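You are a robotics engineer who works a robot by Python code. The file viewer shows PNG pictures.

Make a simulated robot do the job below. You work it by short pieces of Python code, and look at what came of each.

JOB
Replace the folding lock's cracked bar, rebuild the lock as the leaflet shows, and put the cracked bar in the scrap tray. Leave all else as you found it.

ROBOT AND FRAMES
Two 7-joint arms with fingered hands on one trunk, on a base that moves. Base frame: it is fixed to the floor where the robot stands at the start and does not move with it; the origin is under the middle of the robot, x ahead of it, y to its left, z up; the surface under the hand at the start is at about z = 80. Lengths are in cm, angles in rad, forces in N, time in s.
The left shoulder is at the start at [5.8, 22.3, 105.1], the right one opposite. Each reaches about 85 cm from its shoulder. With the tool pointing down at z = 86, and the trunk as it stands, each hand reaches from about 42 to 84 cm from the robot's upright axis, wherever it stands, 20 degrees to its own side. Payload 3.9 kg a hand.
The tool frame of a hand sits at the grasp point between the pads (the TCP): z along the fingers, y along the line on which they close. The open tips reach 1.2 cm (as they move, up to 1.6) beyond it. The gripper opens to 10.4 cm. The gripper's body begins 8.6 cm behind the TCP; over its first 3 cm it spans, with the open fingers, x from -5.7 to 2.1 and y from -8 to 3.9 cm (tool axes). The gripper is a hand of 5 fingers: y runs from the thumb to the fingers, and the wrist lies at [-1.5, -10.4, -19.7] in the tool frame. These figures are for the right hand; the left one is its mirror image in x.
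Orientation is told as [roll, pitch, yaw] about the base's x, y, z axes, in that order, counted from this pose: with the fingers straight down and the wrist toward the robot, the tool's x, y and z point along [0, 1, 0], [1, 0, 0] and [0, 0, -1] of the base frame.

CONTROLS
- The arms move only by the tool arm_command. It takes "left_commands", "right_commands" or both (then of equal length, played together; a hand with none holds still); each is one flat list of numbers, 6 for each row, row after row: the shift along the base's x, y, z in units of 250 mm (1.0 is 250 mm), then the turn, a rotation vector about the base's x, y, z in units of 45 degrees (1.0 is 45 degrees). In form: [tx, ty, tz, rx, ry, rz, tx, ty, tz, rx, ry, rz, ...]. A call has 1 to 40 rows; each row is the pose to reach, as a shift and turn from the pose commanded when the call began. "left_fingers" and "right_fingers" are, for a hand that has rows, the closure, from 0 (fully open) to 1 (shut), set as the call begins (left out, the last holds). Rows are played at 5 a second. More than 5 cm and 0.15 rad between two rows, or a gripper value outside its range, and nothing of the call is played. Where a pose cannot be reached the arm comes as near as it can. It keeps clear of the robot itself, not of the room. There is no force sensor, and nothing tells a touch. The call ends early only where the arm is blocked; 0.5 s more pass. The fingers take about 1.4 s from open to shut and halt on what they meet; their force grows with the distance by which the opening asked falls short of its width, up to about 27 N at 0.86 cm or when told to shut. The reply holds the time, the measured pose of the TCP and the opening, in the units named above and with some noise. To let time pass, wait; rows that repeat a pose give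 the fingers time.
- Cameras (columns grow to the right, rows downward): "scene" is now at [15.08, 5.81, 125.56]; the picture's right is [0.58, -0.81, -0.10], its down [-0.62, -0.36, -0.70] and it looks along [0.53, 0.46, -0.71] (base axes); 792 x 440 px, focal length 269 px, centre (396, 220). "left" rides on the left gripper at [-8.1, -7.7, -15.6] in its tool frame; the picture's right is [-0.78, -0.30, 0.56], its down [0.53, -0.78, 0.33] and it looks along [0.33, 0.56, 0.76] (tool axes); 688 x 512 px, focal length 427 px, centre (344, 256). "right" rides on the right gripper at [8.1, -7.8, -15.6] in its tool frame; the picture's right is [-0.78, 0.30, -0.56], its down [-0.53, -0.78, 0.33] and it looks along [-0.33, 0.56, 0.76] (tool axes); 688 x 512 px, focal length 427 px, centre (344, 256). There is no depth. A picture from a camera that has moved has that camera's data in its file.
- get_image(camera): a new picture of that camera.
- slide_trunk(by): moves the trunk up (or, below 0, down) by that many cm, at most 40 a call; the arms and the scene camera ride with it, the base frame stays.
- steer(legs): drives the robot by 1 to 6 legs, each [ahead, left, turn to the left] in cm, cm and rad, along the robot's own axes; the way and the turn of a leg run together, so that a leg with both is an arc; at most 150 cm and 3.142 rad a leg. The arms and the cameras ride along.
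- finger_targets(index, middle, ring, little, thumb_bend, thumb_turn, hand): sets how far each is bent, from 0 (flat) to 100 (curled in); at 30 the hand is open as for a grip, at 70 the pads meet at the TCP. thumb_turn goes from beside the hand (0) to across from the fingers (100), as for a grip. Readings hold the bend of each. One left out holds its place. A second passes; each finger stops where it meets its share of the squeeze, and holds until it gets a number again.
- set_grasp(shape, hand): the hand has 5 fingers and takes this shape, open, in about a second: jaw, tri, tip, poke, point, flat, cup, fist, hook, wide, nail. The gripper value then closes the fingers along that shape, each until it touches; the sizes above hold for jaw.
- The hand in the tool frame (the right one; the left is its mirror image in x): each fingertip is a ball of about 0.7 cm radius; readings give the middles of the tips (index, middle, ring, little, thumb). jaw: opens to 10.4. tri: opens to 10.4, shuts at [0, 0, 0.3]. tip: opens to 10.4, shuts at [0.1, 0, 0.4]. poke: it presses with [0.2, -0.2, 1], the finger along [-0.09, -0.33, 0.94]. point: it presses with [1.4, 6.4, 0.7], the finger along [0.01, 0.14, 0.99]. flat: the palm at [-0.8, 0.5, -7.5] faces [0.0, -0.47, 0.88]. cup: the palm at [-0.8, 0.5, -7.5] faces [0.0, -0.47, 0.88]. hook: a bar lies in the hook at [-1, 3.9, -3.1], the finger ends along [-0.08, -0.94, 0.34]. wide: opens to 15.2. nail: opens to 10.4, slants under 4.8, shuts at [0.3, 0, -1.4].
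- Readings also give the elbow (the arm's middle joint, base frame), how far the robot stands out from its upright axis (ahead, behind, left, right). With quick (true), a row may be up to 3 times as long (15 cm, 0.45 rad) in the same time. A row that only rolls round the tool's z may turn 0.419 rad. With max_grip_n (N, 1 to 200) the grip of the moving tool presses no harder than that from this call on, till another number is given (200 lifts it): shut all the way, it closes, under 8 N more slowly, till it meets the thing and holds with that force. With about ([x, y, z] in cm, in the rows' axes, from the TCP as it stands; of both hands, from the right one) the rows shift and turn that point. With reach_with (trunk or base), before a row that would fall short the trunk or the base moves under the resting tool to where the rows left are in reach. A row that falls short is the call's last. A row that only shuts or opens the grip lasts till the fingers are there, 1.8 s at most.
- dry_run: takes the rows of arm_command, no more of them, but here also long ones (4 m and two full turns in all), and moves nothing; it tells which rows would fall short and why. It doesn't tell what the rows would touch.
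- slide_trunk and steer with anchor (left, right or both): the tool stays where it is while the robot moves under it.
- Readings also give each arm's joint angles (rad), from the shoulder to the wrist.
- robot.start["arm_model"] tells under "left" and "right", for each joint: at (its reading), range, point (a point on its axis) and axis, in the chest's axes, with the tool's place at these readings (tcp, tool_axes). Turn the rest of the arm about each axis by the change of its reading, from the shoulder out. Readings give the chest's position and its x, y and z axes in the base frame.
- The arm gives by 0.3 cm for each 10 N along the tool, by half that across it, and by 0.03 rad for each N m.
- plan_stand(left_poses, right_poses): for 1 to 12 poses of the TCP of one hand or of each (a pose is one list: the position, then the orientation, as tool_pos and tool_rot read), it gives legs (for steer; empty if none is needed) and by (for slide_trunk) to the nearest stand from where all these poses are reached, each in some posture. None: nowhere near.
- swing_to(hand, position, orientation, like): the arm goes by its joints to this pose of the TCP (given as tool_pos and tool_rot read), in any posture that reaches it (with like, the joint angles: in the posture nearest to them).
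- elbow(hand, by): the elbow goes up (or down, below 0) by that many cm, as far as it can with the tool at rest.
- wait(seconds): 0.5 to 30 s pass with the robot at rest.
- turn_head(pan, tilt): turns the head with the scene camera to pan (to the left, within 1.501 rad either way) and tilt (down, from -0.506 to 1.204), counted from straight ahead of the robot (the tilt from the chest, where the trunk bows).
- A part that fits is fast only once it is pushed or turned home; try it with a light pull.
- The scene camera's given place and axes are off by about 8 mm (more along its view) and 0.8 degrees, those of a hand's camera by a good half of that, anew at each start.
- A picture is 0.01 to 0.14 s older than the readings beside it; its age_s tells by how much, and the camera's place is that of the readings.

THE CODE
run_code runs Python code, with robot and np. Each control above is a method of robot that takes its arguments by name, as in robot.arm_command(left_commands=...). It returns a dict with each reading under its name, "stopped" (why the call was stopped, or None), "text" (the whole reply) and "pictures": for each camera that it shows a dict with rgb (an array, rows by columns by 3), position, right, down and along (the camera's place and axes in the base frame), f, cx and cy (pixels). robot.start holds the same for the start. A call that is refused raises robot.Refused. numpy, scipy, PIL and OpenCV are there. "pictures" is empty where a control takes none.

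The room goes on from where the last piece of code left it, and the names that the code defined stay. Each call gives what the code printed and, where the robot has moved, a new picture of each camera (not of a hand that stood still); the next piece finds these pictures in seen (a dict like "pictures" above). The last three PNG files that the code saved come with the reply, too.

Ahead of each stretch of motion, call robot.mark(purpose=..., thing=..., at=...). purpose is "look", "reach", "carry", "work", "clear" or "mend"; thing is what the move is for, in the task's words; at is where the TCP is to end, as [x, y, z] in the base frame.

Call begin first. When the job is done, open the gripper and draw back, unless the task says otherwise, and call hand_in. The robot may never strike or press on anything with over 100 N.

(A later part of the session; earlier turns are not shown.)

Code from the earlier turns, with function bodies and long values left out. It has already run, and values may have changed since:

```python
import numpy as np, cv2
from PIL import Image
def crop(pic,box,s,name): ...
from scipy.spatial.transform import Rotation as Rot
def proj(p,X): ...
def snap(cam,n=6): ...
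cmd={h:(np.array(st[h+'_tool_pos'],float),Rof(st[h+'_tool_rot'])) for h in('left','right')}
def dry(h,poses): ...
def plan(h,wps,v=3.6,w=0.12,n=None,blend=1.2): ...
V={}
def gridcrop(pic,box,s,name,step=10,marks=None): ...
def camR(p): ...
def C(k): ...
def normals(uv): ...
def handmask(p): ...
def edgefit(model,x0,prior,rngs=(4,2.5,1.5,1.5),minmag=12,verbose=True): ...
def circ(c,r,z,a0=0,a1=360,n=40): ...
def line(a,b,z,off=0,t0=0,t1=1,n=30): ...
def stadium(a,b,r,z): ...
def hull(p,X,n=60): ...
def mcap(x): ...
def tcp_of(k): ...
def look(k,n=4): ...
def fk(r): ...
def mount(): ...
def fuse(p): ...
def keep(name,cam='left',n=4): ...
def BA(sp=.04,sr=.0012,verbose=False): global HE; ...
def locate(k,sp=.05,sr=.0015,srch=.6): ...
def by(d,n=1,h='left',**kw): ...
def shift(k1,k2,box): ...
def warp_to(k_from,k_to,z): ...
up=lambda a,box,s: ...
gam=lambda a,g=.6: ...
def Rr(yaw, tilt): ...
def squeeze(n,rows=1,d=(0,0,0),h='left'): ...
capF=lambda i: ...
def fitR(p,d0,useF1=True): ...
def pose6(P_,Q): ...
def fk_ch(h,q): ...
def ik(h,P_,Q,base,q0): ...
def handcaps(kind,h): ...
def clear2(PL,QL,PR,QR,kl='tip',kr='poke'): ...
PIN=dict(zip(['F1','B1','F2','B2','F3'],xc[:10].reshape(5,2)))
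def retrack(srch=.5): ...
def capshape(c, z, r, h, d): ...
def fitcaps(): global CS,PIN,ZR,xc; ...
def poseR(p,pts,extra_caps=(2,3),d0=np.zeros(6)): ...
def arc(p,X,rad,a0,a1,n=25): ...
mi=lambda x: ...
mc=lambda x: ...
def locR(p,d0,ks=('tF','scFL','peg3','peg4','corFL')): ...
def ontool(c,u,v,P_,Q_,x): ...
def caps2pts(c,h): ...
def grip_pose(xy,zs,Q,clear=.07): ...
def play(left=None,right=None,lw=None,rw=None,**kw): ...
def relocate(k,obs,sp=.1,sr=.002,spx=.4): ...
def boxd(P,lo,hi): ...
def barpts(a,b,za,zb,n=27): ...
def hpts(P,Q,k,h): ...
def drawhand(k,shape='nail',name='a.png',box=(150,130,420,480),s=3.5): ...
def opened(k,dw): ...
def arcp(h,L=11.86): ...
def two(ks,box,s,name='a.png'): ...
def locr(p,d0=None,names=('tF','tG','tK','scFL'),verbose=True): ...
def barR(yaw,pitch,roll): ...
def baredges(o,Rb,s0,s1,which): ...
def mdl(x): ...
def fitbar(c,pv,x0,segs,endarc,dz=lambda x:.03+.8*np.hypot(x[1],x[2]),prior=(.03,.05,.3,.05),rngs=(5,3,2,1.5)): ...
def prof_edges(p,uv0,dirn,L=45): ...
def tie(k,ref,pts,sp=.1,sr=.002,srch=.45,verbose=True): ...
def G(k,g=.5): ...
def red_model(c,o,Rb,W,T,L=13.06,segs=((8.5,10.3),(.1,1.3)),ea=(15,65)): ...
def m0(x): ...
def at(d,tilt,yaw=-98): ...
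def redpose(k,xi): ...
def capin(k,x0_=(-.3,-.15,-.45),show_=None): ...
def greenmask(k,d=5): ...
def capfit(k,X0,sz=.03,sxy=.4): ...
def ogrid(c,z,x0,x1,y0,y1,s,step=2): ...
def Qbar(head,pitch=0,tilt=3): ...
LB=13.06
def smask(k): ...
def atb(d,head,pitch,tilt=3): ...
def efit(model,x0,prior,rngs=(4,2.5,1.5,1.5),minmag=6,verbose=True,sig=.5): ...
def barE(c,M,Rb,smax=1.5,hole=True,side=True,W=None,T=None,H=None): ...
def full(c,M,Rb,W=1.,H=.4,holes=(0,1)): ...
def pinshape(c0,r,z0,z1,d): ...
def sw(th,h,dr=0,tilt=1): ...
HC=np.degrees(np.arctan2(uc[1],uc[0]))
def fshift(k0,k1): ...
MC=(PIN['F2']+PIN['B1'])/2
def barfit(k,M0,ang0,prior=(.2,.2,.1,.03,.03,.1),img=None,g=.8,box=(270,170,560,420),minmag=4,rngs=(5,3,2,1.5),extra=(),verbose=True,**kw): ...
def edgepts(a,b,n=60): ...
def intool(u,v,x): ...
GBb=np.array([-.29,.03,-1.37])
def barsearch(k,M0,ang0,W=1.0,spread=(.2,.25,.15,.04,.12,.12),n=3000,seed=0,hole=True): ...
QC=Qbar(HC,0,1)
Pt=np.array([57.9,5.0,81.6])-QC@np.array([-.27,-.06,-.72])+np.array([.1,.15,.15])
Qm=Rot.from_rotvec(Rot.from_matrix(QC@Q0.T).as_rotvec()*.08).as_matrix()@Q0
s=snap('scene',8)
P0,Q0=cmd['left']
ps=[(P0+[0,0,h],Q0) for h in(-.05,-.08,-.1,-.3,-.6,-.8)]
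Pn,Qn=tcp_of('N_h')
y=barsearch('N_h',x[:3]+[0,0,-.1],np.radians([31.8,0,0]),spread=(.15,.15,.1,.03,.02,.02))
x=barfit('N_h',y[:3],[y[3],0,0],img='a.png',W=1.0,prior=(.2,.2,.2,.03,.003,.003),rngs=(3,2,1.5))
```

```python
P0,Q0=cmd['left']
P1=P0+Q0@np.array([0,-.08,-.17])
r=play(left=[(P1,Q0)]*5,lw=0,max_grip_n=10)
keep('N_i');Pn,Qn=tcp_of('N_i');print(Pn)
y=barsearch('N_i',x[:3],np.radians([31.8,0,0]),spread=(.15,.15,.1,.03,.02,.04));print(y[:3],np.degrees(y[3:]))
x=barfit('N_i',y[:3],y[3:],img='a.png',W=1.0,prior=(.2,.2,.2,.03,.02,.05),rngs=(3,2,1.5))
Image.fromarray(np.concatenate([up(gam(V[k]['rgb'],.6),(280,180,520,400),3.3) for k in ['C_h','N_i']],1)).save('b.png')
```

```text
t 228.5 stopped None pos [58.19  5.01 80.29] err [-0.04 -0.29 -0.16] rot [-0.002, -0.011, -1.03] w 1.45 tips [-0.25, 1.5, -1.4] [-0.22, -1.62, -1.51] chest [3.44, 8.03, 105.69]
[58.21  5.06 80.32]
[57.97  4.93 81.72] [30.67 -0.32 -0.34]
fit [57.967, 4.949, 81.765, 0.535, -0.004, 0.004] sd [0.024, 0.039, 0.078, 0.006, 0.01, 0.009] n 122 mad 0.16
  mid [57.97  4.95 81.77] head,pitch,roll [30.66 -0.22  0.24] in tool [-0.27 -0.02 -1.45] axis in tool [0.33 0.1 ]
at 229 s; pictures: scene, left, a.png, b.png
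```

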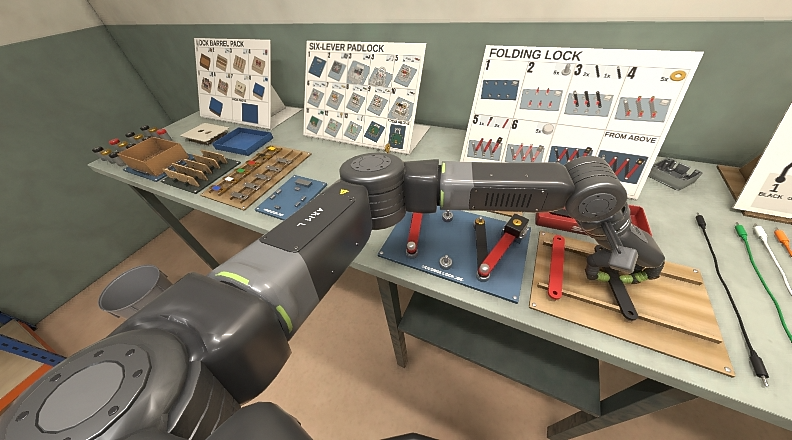

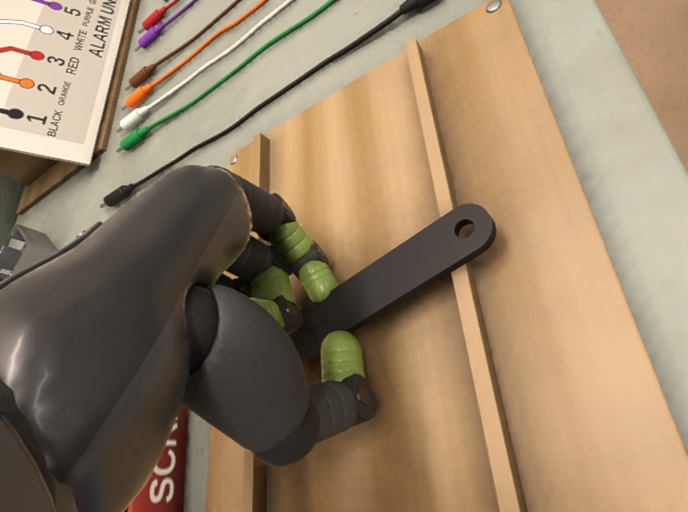

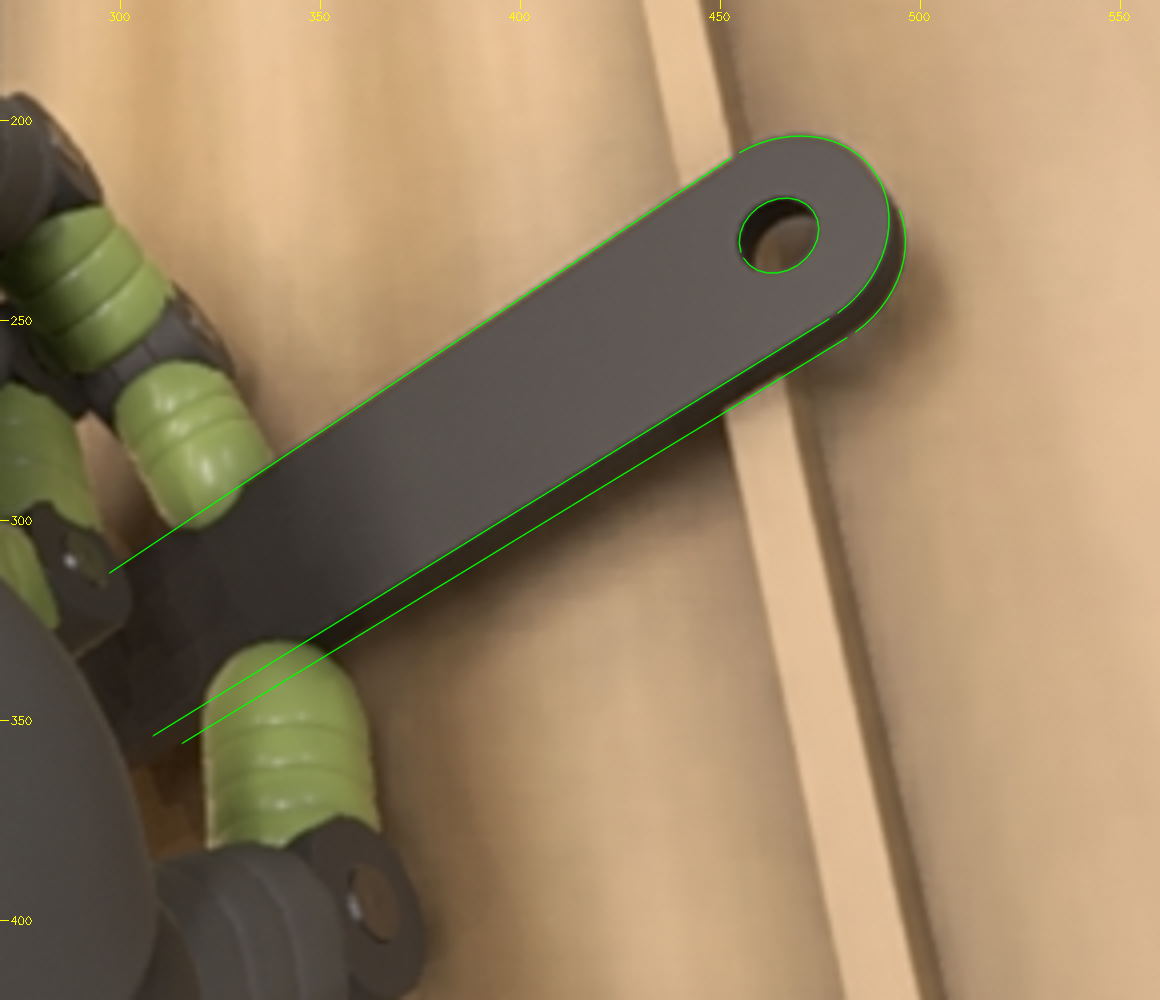

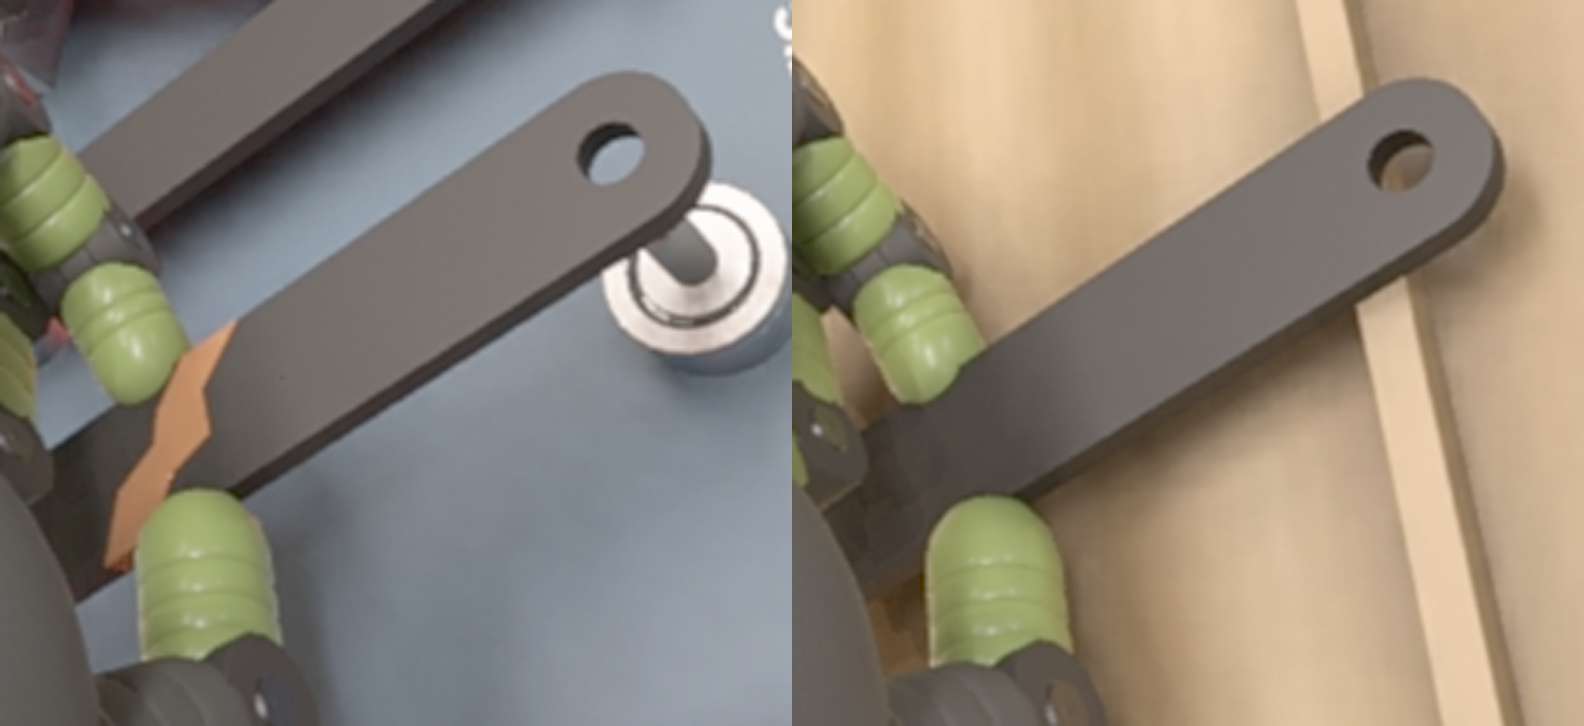

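```python
xi=barfit('N_i',x[:3],[x[3],0,0],W=1.0,prior=(.2,.2,.2,.03,.002,.01),rngs=(3,2,1.5))
Pn,Qn=tcp_of('N_i');GSP=Qn.T@(xi[:3]-Pn);RSP=Qn.T@barR(*xi[3:])
for k in ['C_e','C_f']:
    print(k);xf=barfit(k,np.r_[MC,82.26],np.radians([HC,0,0]),W=1.0,prior=(.2,.2,.2,.03,.002,.01),rngs=(3,2,1.5))
for k in ['C_a','C_b','C_c','C_e','C_f','C_g','C_h']:
    print(k,np.round(Rot.from_matrix(tcp_of(k)[1]@QC.T).as_rotvec(),4).tolist())
P0,Q0=cmd['left']
Qt=Rot.from_rotvec([0,0,np.radians(.2)]).as_matrix()@QC
Pt=np.r_[MC,84.75]-Qt@GSP+[.08,.1,.12]
robot.mark(purpose='carry',thing='spare black bar',at=[48.98,33.65,80.82])
ps=[(P0+[0,0,.5],Q0)]
cmd_s=cmd['left'];cmd['left']=ps[0]
ps+=plan('left',[(P0+[-.3,.8,4.5],Q0),([55.5,13,86.6],Q0),([51,27,86.6],Qt),(Pt+[0,0,2.2],Qt),(Pt,Qt)],v=3.0,blend=1.0)
cmd['left']=cmd_s
print(len(ps),np.array([p for p,_ in ps]));print(dry('left',ps))
```

```text
fit [57.964, 4.955, 81.778, 0.537, -0.0, 0.003] sd [0.017, 0.024, 0.05, 0.002, 0.002, 0.007] n 122 mad 0.17
  mid [57.96  4.96 81.78] head,pitch,roll [30.79 -0.    0.17] in tool [-0.27 -0.03 -1.46] axis in tool [ 0.22 -0.11]
C_e
fit [48.651, 33.501, 82.254, 0.541, 0.0, -0.014] sd [0.017, 0.026, 0.052, 0.002, 0.002, 0.007] n 124 mad 0.16
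  mid [48.65 33.5  82.25] head,pitch,roll [30.98  0.   -0.78] in tool [-0.46  0.1  -1.36] axis in tool [-0.07  0.13]
C_f
fit [48.643, 33.468, 82.254, 0.54, 0.0, -0.005] sd [0.018, 0.027, 0.054, 0.002, 0.002, 0.007] n 115 mad 0.14
  mid [48.64 33.47 82.25] head,pitch,roll [30.96  0.   -0.29] in tool [-0.29  0.03 -1.35] axis in tool [-0.05  0.12]
C_a [0.0056, 0.0008, -0.0024]
C_b [0.0064, 0.0013, -0.0014]
C_c [0.0051, 0.0001, -0.0016]
C_e [0.0059, 0.0008, -0.0015]
C_f [0.0056, 0.0009, -0.0014]
C_g [0.0061, 0.0005, -0.0013]
C_h [0.0044, 0.0007, -0.0016]
15 [[58.23  5.3  80.95]
 [58.18  5.42 81.55]
 [58.04  5.79 83.33]
 [57.46  7.43 85.24]
 [56.47 10.23 85.94]
 [55.49 13.06 86.52]
 [54.55 15.97 86.6 ]
 [53.61 18.88 86.6 ]
 [52.67 21.8  86.6 ]
 [51.73 24.72 86.6 ]
 [50.83 27.64 86.49]
 [49.99 30.55 86.08]
 [49.24 33.2  85.4 ]
 [49.1  33.69 84.  ]
 [49.1  33.71 83.41]]
every row is in reach
left fingertips at the last pose, as now bent (base frame): [[49.5, 32.2, 84.7], [49.5, 34.5, 88.6], [50.7, 35.5, 89.3], [51.5, 36.2, 89.9], [47.9, 34.8, 84.7]]
at 229 s; pictures: scene
```

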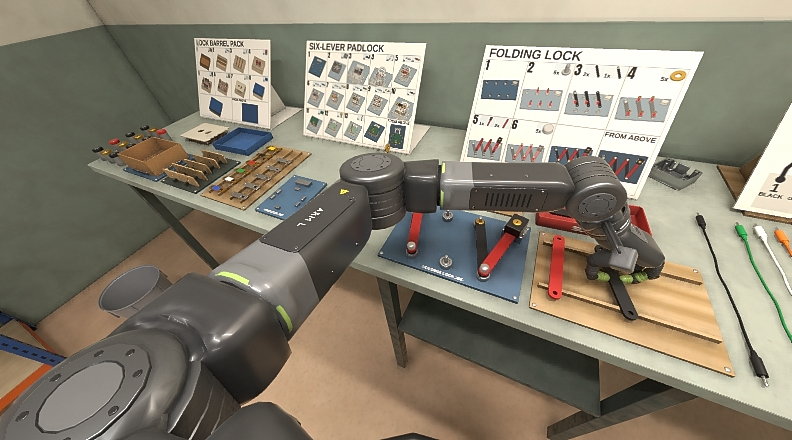

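```python
S_rivets=snap('scene',12)
r=play(left=ps)
look('P_a');Pn,Qn=tcp_of('P_a')
Rb=Qn@RSP;a0=Rot.from_matrix(Rb).as_euler('ZYX')*[1,-1,1]
x=barfit('P_a',Pn+Qn@GSP,a0,img='a.png',W=1.0,prior=(.2,.2,.2,.03,.02,.05),rngs=(3,2,1.5))
s=snap('scene',8);crop(s,(380,150,700,370),4,'b.png')
```

```text
t 232.0 stopped None pos [48.96 33.66 83.4 ] err [-0.14 -0.05 -0.01] rot [-0.002, -0.013, -1.03] w 1.47 tips [-0.25, 1.5, -1.4] [-0.22, -1.62, -1.51] chest [3.39, 8.1, 105.8]
P_a feat 5 rms 0.09 tcp [48.89 33.5  83.47] rpy [-0.0013, -0.0134, -1.0312] err [-0.2  -0.21  0.06]
fit [48.694, 33.301, 84.691, 0.543, 0.002, -0.046] sd [0.023, 0.038, 0.075, 0.006, 0.01, 0.009] n 124 mad 0.12
  mid [48.69 33.3  84.69] head,pitch,roll [31.11  0.14 -2.63] in tool [-0.27  0.09 -1.22] axis in tool [-0.19 -0.22]
at 232 s; pictures: scene, left, a.png, b.png
```

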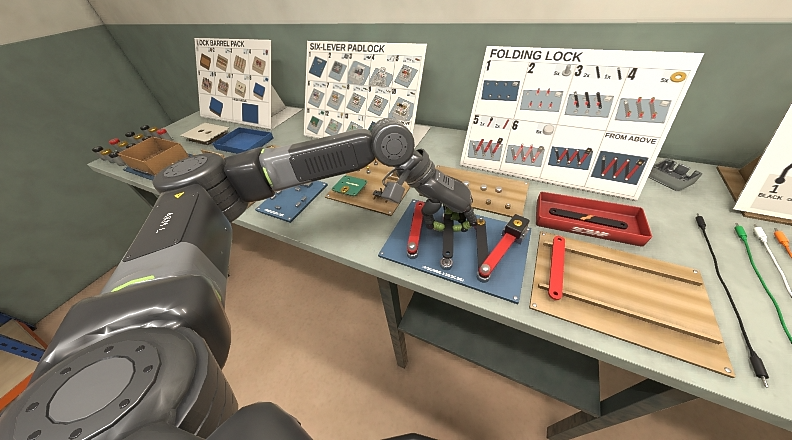

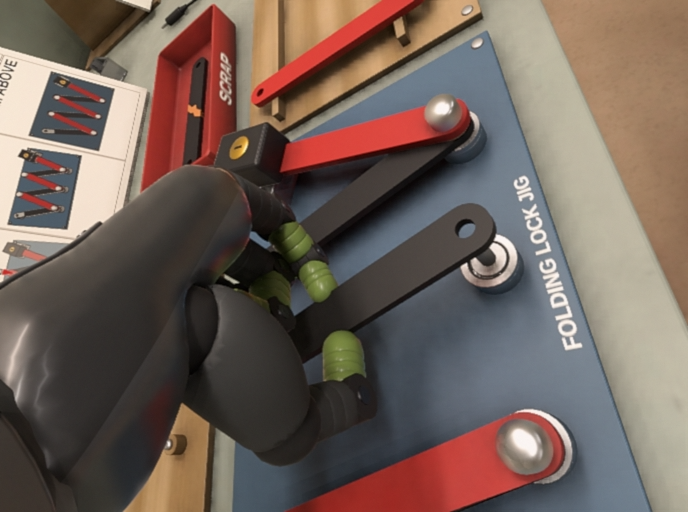

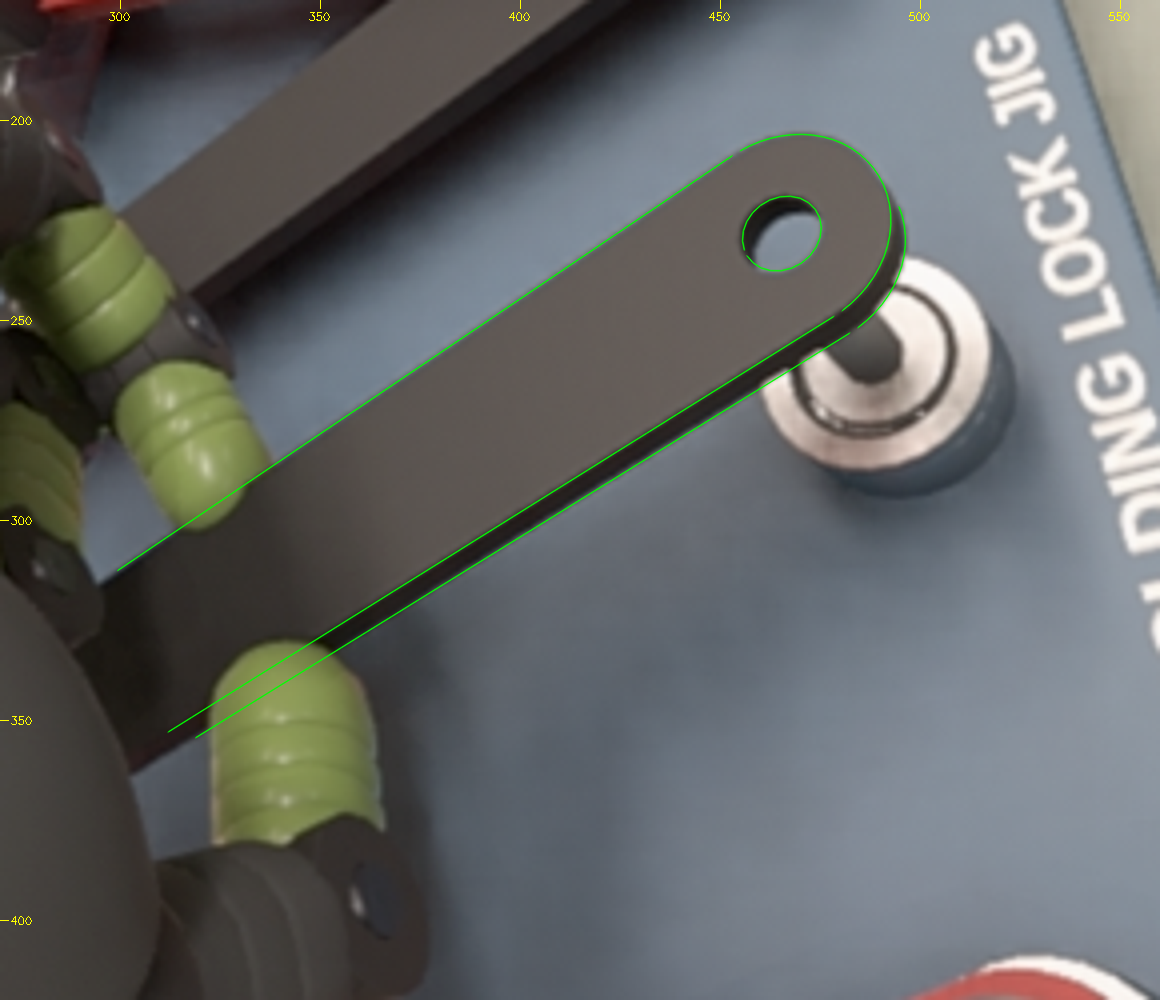

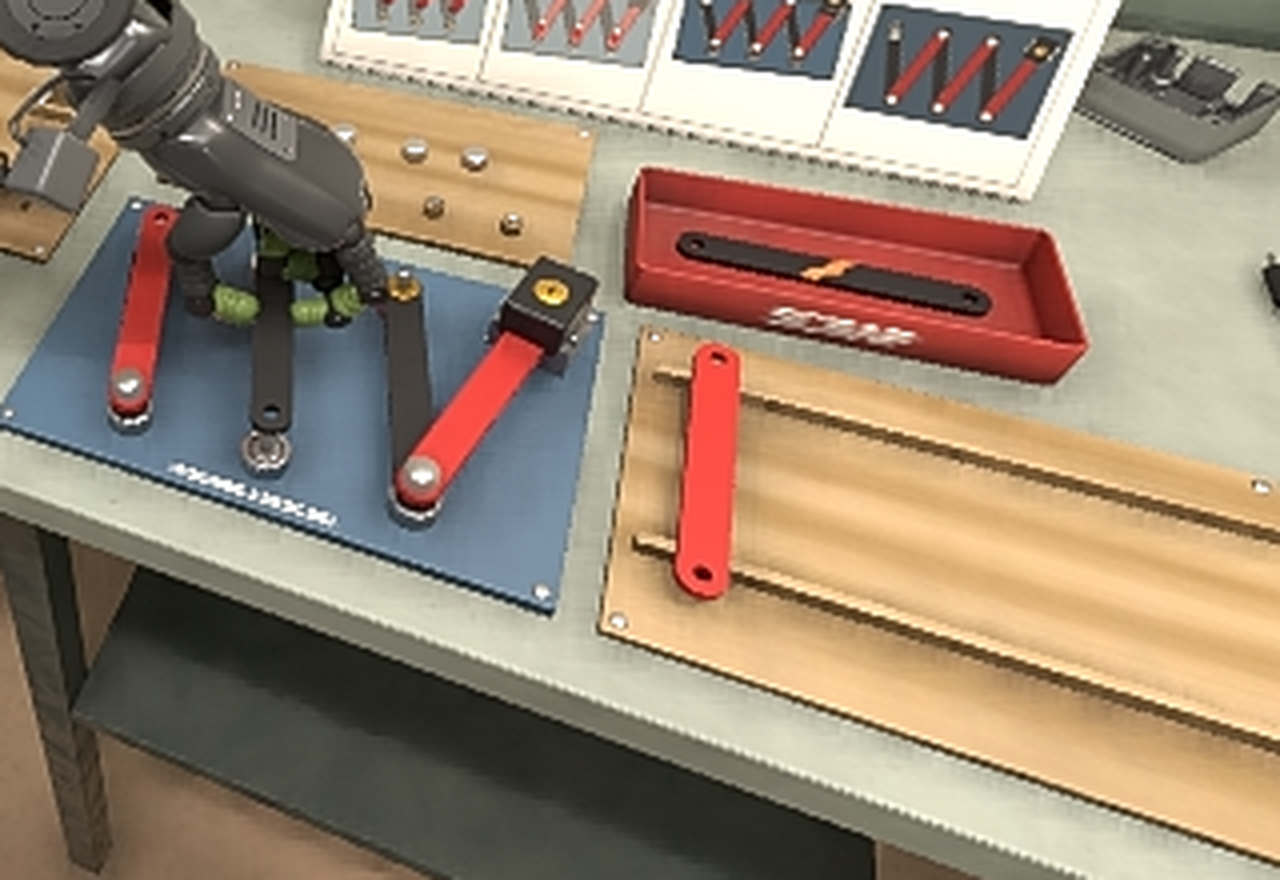

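```python
for z in (-1.3,-1.4):
    M=Pn+Qn@np.array([-.27,.04,z])
    xx=barfit('P_a',M,np.radians([31,0,-1]),W=1.0,prior=(.2,.2,.005,.03,.006,.03),rngs=(3,2,1.5))
    Rb=barR(*xx[3:]);print('holes',xx[:3]-Rb[:,0]*LB/2,xx[:3]+Rb[:,0]*LB/2)
# rivet F2 : nest ring + head + stem
def rivet_model(c,y):
    return [(c,proj(c,circ(y[:2],y[3],y[2],-60,190,40))),(c,proj(c,circ(y[4:6],y[7],y[6],-60,190,40)))]
for k in ['C_h','P_a']:
    c=C(k);uv=proj(c,np.r_[PIN['F2'][:2],82.0]);u,v=uv.astype(int)
    gridcrop(G(k,1.0),(u-45,v-60,u+45,v+45),9,f'{"a" if k=="P_a" else "b"}.png',marks=[(proj(c,circ(PIN['F2'][:2],1.2,81.85,0,360,50)),(0,255,0)),(proj(c,circ(PIN['F2'][:2],.75,82.0,0,360,50)),(255,0,0)),(proj(c,circ(PIN['F2'][:2],.32,82.0,0,360,50)),(0,255,255)),(proj(c,circ(PIN['F2'][:2],.32,83.5,0,360,50)),(0,255,255))])
print(PIN)
```

```text
fit [48.67, 33.34, 84.772, 0.543, 0.003, -0.037] sd [0.005, 0.006, 0.005, 0.003, 0.005, 0.006] n 121 mad 0.16
  mid [48.67 33.34 84.77] head,pitch,roll [31.1   0.17 -2.1 ] in tool [-0.28  0.04 -1.3 ] axis in tool [-0.18 -0.25]
holes [43.08 29.97 84.75] [54.26 36.71 84.79]
fit [48.638, 33.388, 84.872, 0.544, 0.006, -0.027] sd [0.006, 0.007, 0.005, 0.003, 0.005, 0.006] n 121 mad 0.19
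  mid [48.64 33.39 84.87] head,pitch,roll [31.18  0.35 -1.55] in tool [-0.28 -0.01 -1.4 ] axis in tool [-0.26 -0.43]
holes [43.05 30.01 84.83] [54.22 36.77 84.91]
{'F1': array([41.3 , 37.14]), 'B1': array([54.36, 36.88]), 'F2': array([43.16, 30.16]), 'B2': array([56.23, 29.91]), 'F3': array([45.04, 23.17])}
at 232 s; pictures: b.png, a.png
```

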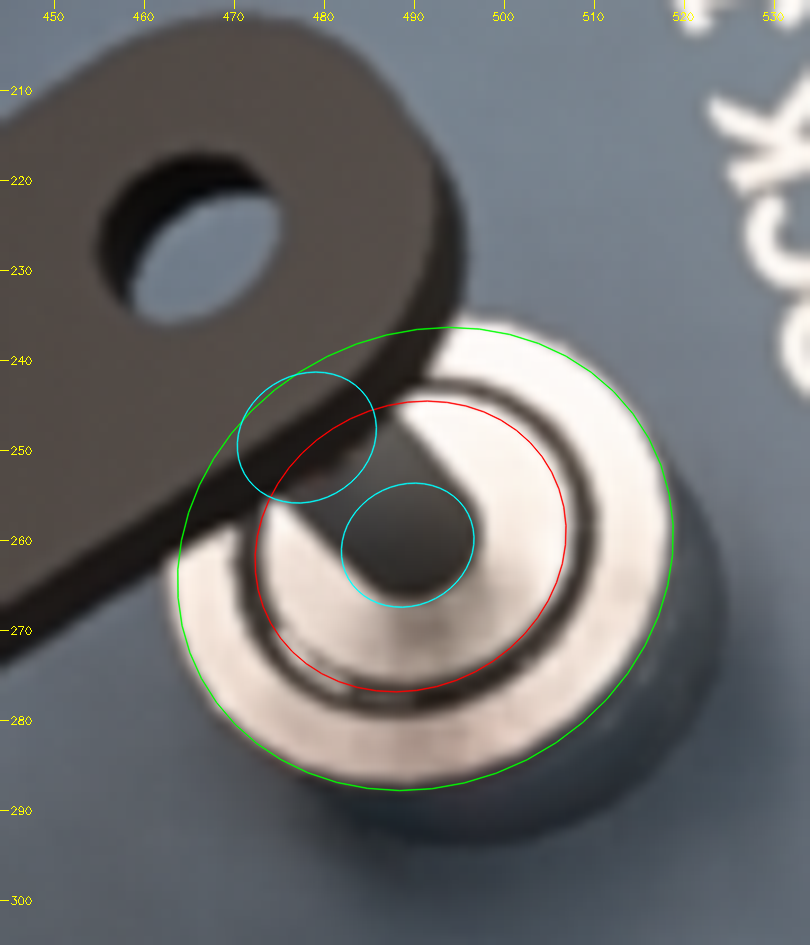

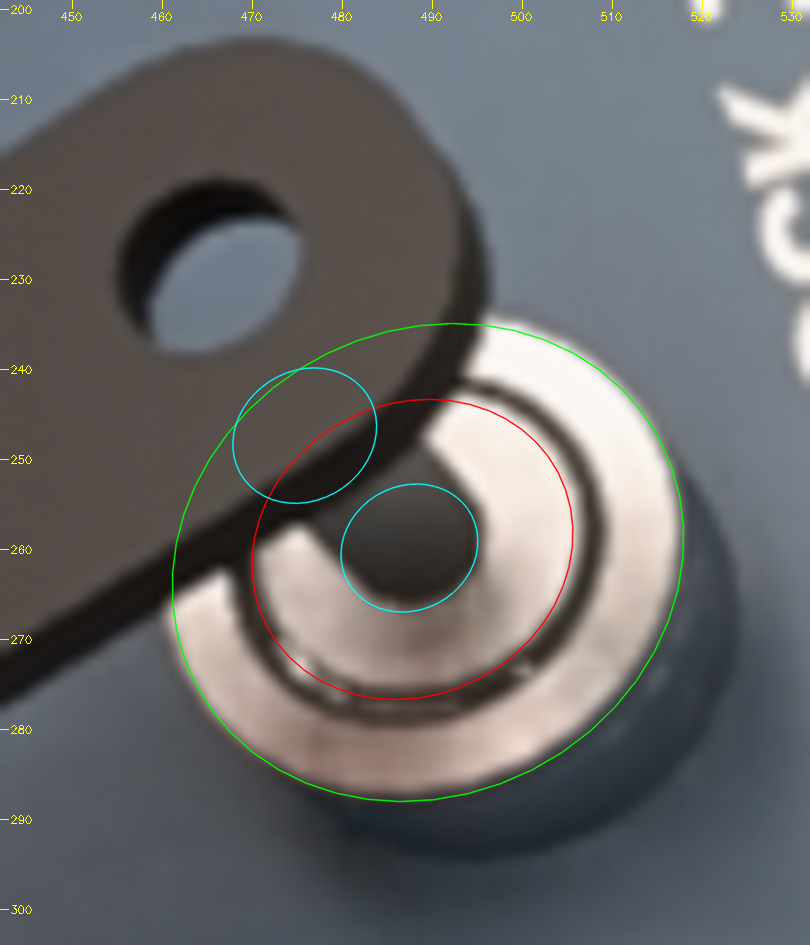

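```python
def held(k,Gt,Rt,W=1.0,zs=.005,img=None,verbose=False,**kw):
    Pn,Qn=tcp_of(k);a0=Rot.from_matrix(Qn@Rt).as_euler('ZYX')*[1,-1,1]
    xx=barfit(k,Pn+Qn@Gt,a0,W=W,prior=(.2,.2,zs,.03,.008,.03),rngs=(3,2,1.5),img=img,verbose=verbose,**kw)
    Rb=barR(*xx[3:]);h1,h2=xx[:3]-Rb[:,0]*LB/2,xx[:3]+Rb[:,0]*LB/2;print('  holes',h1,h2);return xx,h1,h2
GSP=np.array([-.28,.01,-1.36]);RSP=tcp_of('P_a')[1].T@barR(*np.radians([31.14,.2,-1.7]))
P0,Q0=cmd['left'];Q1=Rot.from_rotvec([0,0,np.radians(-.1)]).as_matrix()@Q0
r=play(left=[(P0+[.06,.12,-.3],Q1),(P0+[.07,.14,-.65],Q1)])
look('P_b');xx,h1,h2=held('P_b',GSP,RSP)
def pinview(k,xy,name='a.png',z=83.0,s=9,extra=(),g=1.0,half=50):
    c=C(k);u,v=proj(c,np.r_[xy,z]).astype(int)
    gridcrop(G(k,g),(u-half,v-half,u+half,v+half),s,name,marks=[(proj(c,circ(xy,.32,82.0,0,360,50)),(0,255,255)),(proj(c,circ(xy,.2,83.65,0,360,50)),(0,255,255))]+list(extra))
pinview('P_b',(43.12,30.13))
```

```text
t 232.7 stopped None pos [49.08 33.63 82.5 ] err [-0.09 -0.22 -0.26] rot [-0.004, -0.011, -1.03] w 1.47 tips [-0.25, 1.5, -1.4] [-0.22, -1.62, -1.51] chest [3.39, 8.11, 105.8]
P_b feat 5 rms 0.09 tcp [49.06 33.63 82.65] rpy [-0.0021, -0.0125, -1.0305] err [-0.11 -0.22 -0.11]
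  mid [48.82 33.5  84.01] head,pitch,roll [31.29  0.41 -1.88] in tool [-0.28  0.01 -1.36] axis in tool [-0.33 -0.53]
  holes [43.24 30.11 83.96] [54.4  36.89 84.06]
at 233 s; pictures: scene, left, a.png
```

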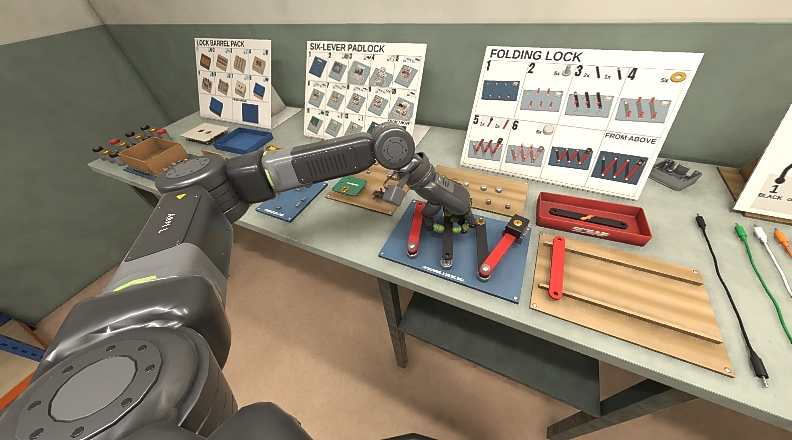

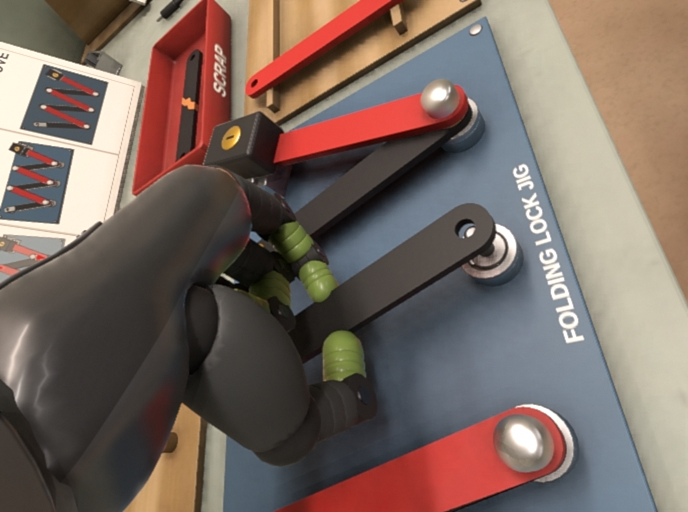

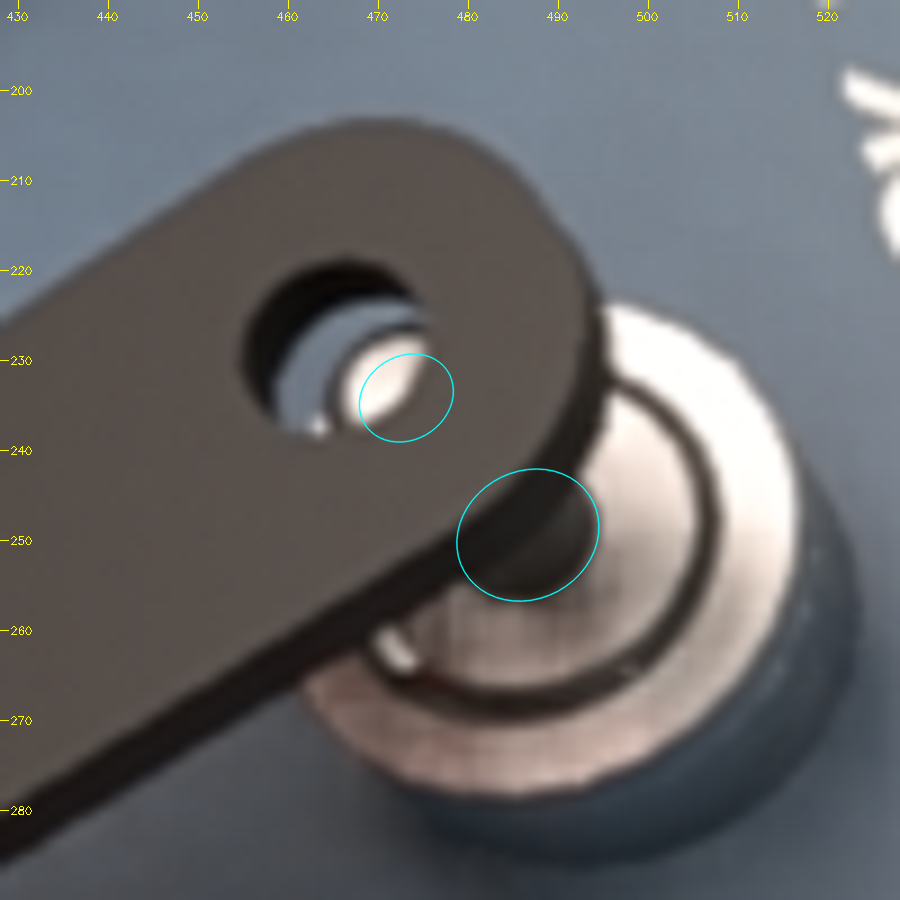

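```python
P0,Q0=cmd['left']
r=play(left=[(P0+[-.09,.01,-.05],Q0),(P0+[-.09,.01,-.25],Q0),(P0+[-.09,.01,-.55],Q0)])
look('P_c');xx,h1,h2=held('P_c',GSP,RSP,hole=False)
pinview('P_c',(43.12,30.13))
```

```text
t 233.6 stopped None pos [48.96 33.73 82.11] err [-0.12 -0.13 -0.1 ] rot [-0.002, -0.013, -1.03] w 1.47 tips [-0.25, 1.5, -1.4] [-0.22, -1.62, -1.51] chest [3.39, 8.11, 105.8]
P_c feat 5 rms 0.08 tcp [48.86 33.65 82.1 ] rpy [-0.0009, -0.0131, -1.0305] err [-0.21 -0.21 -0.11]
  mid [48.57 33.59 83.46] head,pitch,roll [32.29  0.3  -1.18] in tool [-0.28 -0.08 -1.36] axis in tool [-1.32 -0.37]
  holes [43.05 30.1  83.43] [54.09 37.07 83.5 ]
at 234 s; pictures: scene, left, a.png
```

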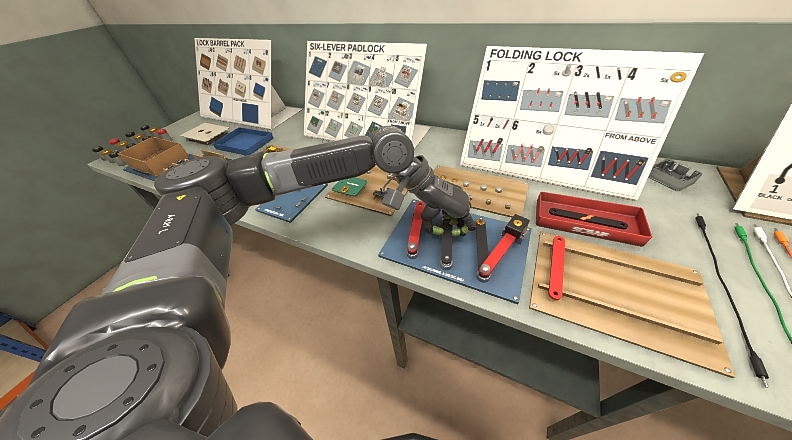

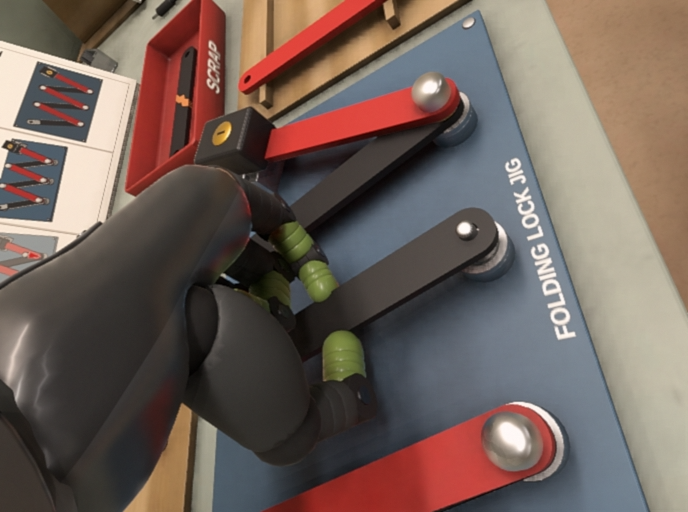

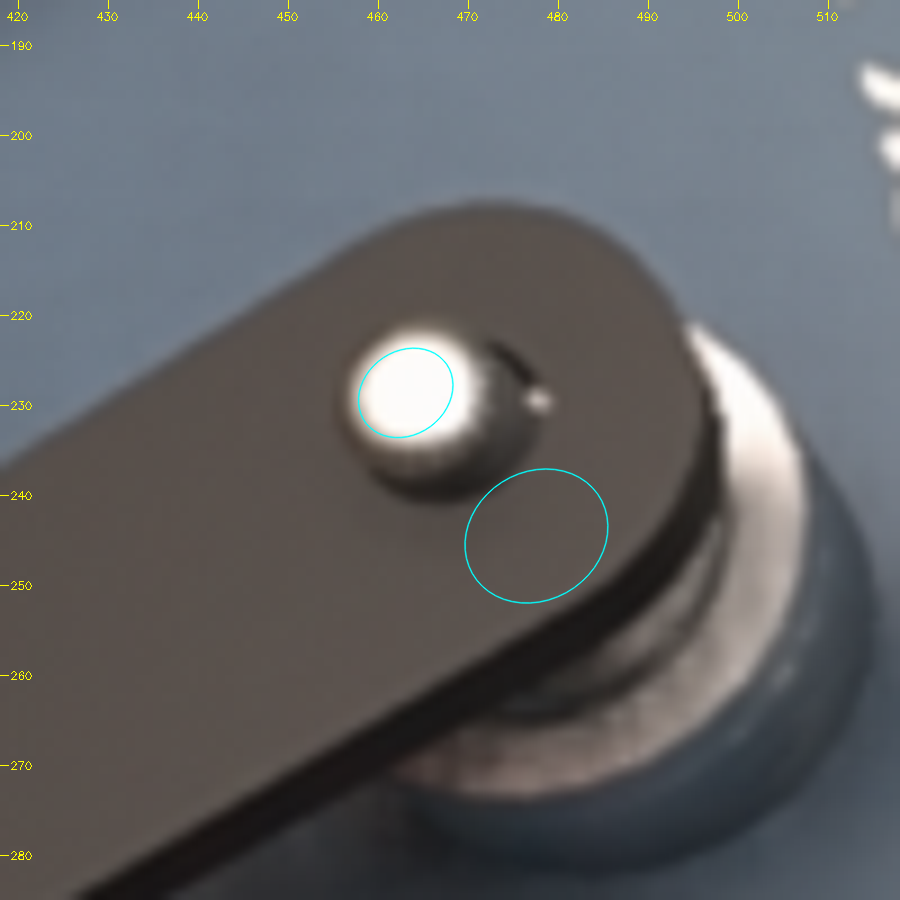

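```python
Pn,Qn=tcp_of('P_c')
for zs in (.005,.1):
    xx=barfit('P_c',Pn+Qn@GSP,np.radians([31.2,2.5,-1.7]),W=1.0,prior=(.2,.2,zs,.03,.05,.03),rngs=(3,2,1.5),img='a.png',hole=False)
    Rb=barR(*xx[3:]);print(xx[:3]-Rb[:,0]*LB/2,xx[:3]+Rb[:,0]*LB/2)
Image.fromarray(np.concatenate([up(gam(V[k]['rgb'],.6),(270,180,520,400),3.2) for k in ['P_b','P_c']],1)).save('b.png')
s=snap('scene',12);crop(s,(410,185,490,280),11,'c.png')
```

```text
fit [48.618, 33.518, 83.464, 0.554, 0.074, -0.042] sd [0.007, 0.006, 0.005, 0.006, 0.01, 0.008] n 101 mad 0.12
  mid [48.62 33.52 83.46] head,pitch,roll [31.74  4.23 -2.41] in tool [-0.28  0.   -1.36] axis in tool [-0.73 -4.29]
[43.08 30.09 82.98] [54.16 36.94 83.95]
fit [48.645, 33.482, 83.387, 0.549, 0.065, -0.046] sd [0.023, 0.031, 0.067, 0.007, 0.012, 0.009] n 101 mad 0.1
  mid [48.64 33.48 83.39] head,pitch,roll [31.46  3.73 -2.66] in tool [-0.28  0.05 -1.28] axis in tool [-0.45 -3.79]
[43.09 30.08 82.96] [54.2  36.88 83.81]
at 234 s; pictures: a.png, b.png, c.png
```

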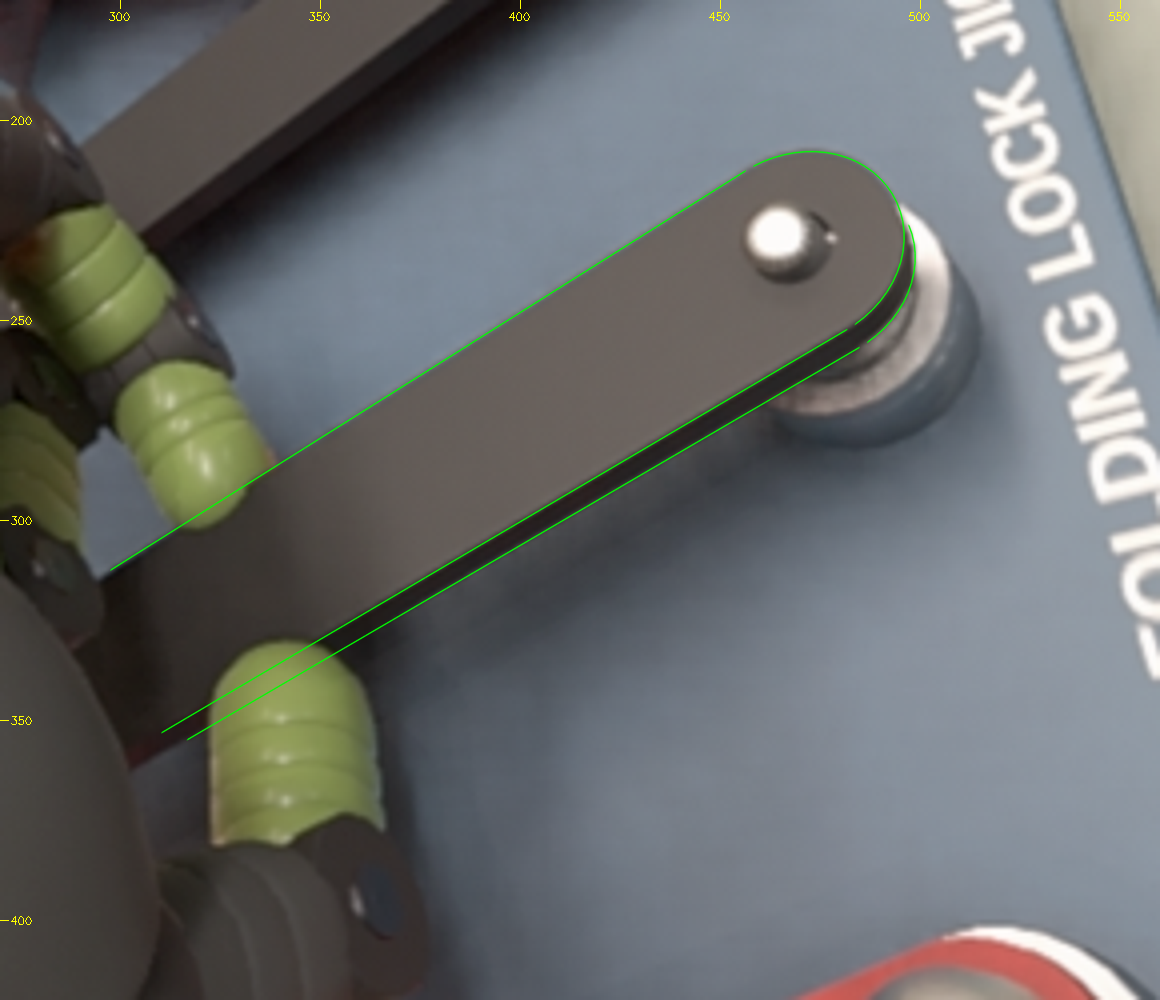

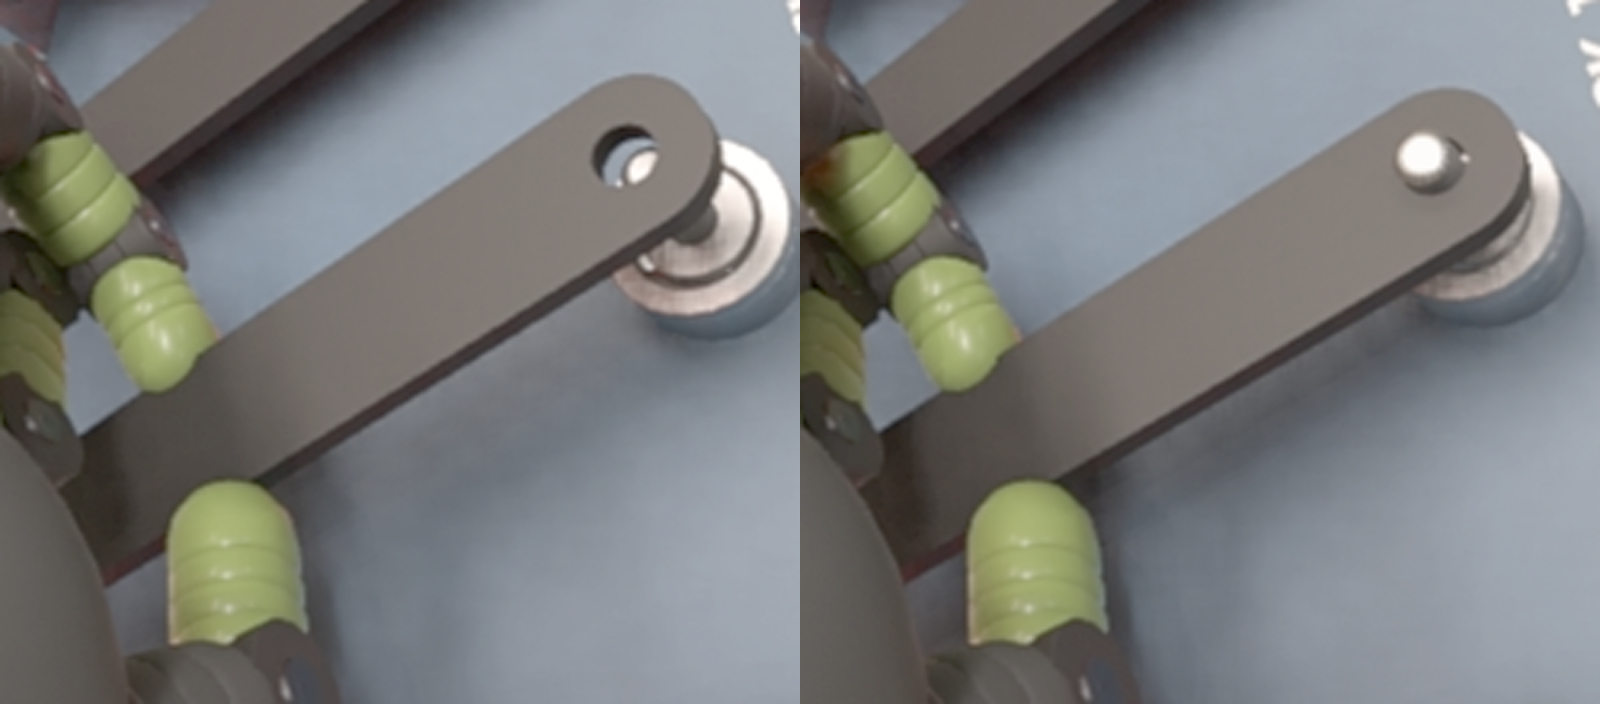

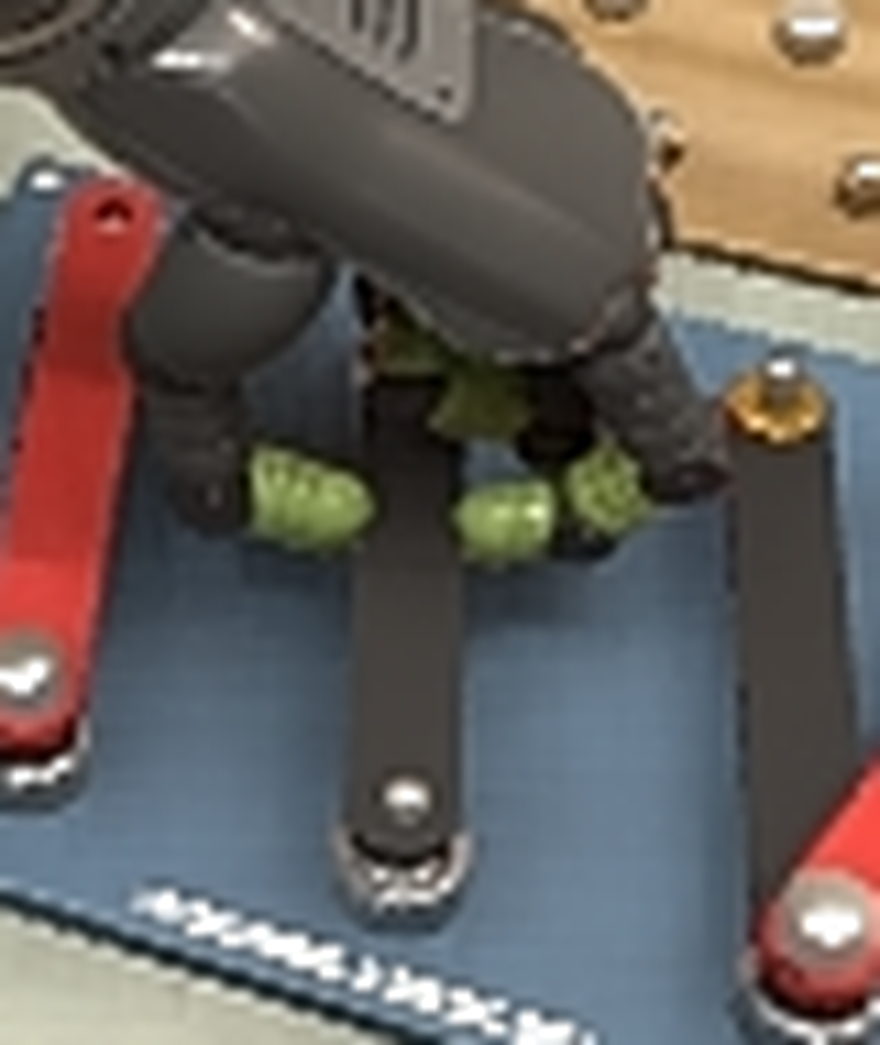

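```python
GSP=np.array([-.28,.02,-1.33]);RSP=Qn.T@barR(*np.radians([31.6,4.0,-2.5]))
P0,Q0=cmd['left'];Q1=Rot.from_rotvec([0,0,np.radians(-.55)]).as_matrix()@Q0
r=play(left=[(P0+[.02,0,.2],Q0),(P0+[.11,0,.2],Q1)])
look('P_d');xx,h1,h2=held('P_d',GSP,RSP,hole=False)
pinview('P_d',(43.12,30.13))
Image.fromarray(np.concatenate([up(gam(V[k]['rgb'],.6),(270,180,520,400),3.2) for k in ['P_c','P_d']],1)).save('b.png')
```

```text
t 234.5 stopped None pos [49.07 33.79 82.29] err [-0.12 -0.07 -0.12] rot [-0.002, -0.012, -1.038] w 1.47 tips [-0.25, 1.5, -1.4] [-0.22, -1.62, -1.51] chest [3.39, 8.1, 105.8]
P_d feat 5 rms 0.07 tcp [48.96 33.69 82.27] rpy [-0.0015, -0.0119, -1.0374] err [-0.23 -0.17 -0.14]
  mid [48.72 33.54 83.6 ] head,pitch,roll [32.04  3.52 -2.86] in tool [-0.28  0.02 -1.33] axis in tool [-1.43 -3.62]
  holes [43.19 30.08 83.2 ] [54.24 36.99 84.  ]
at 234 s; pictures: scene, a.png, b.png
```

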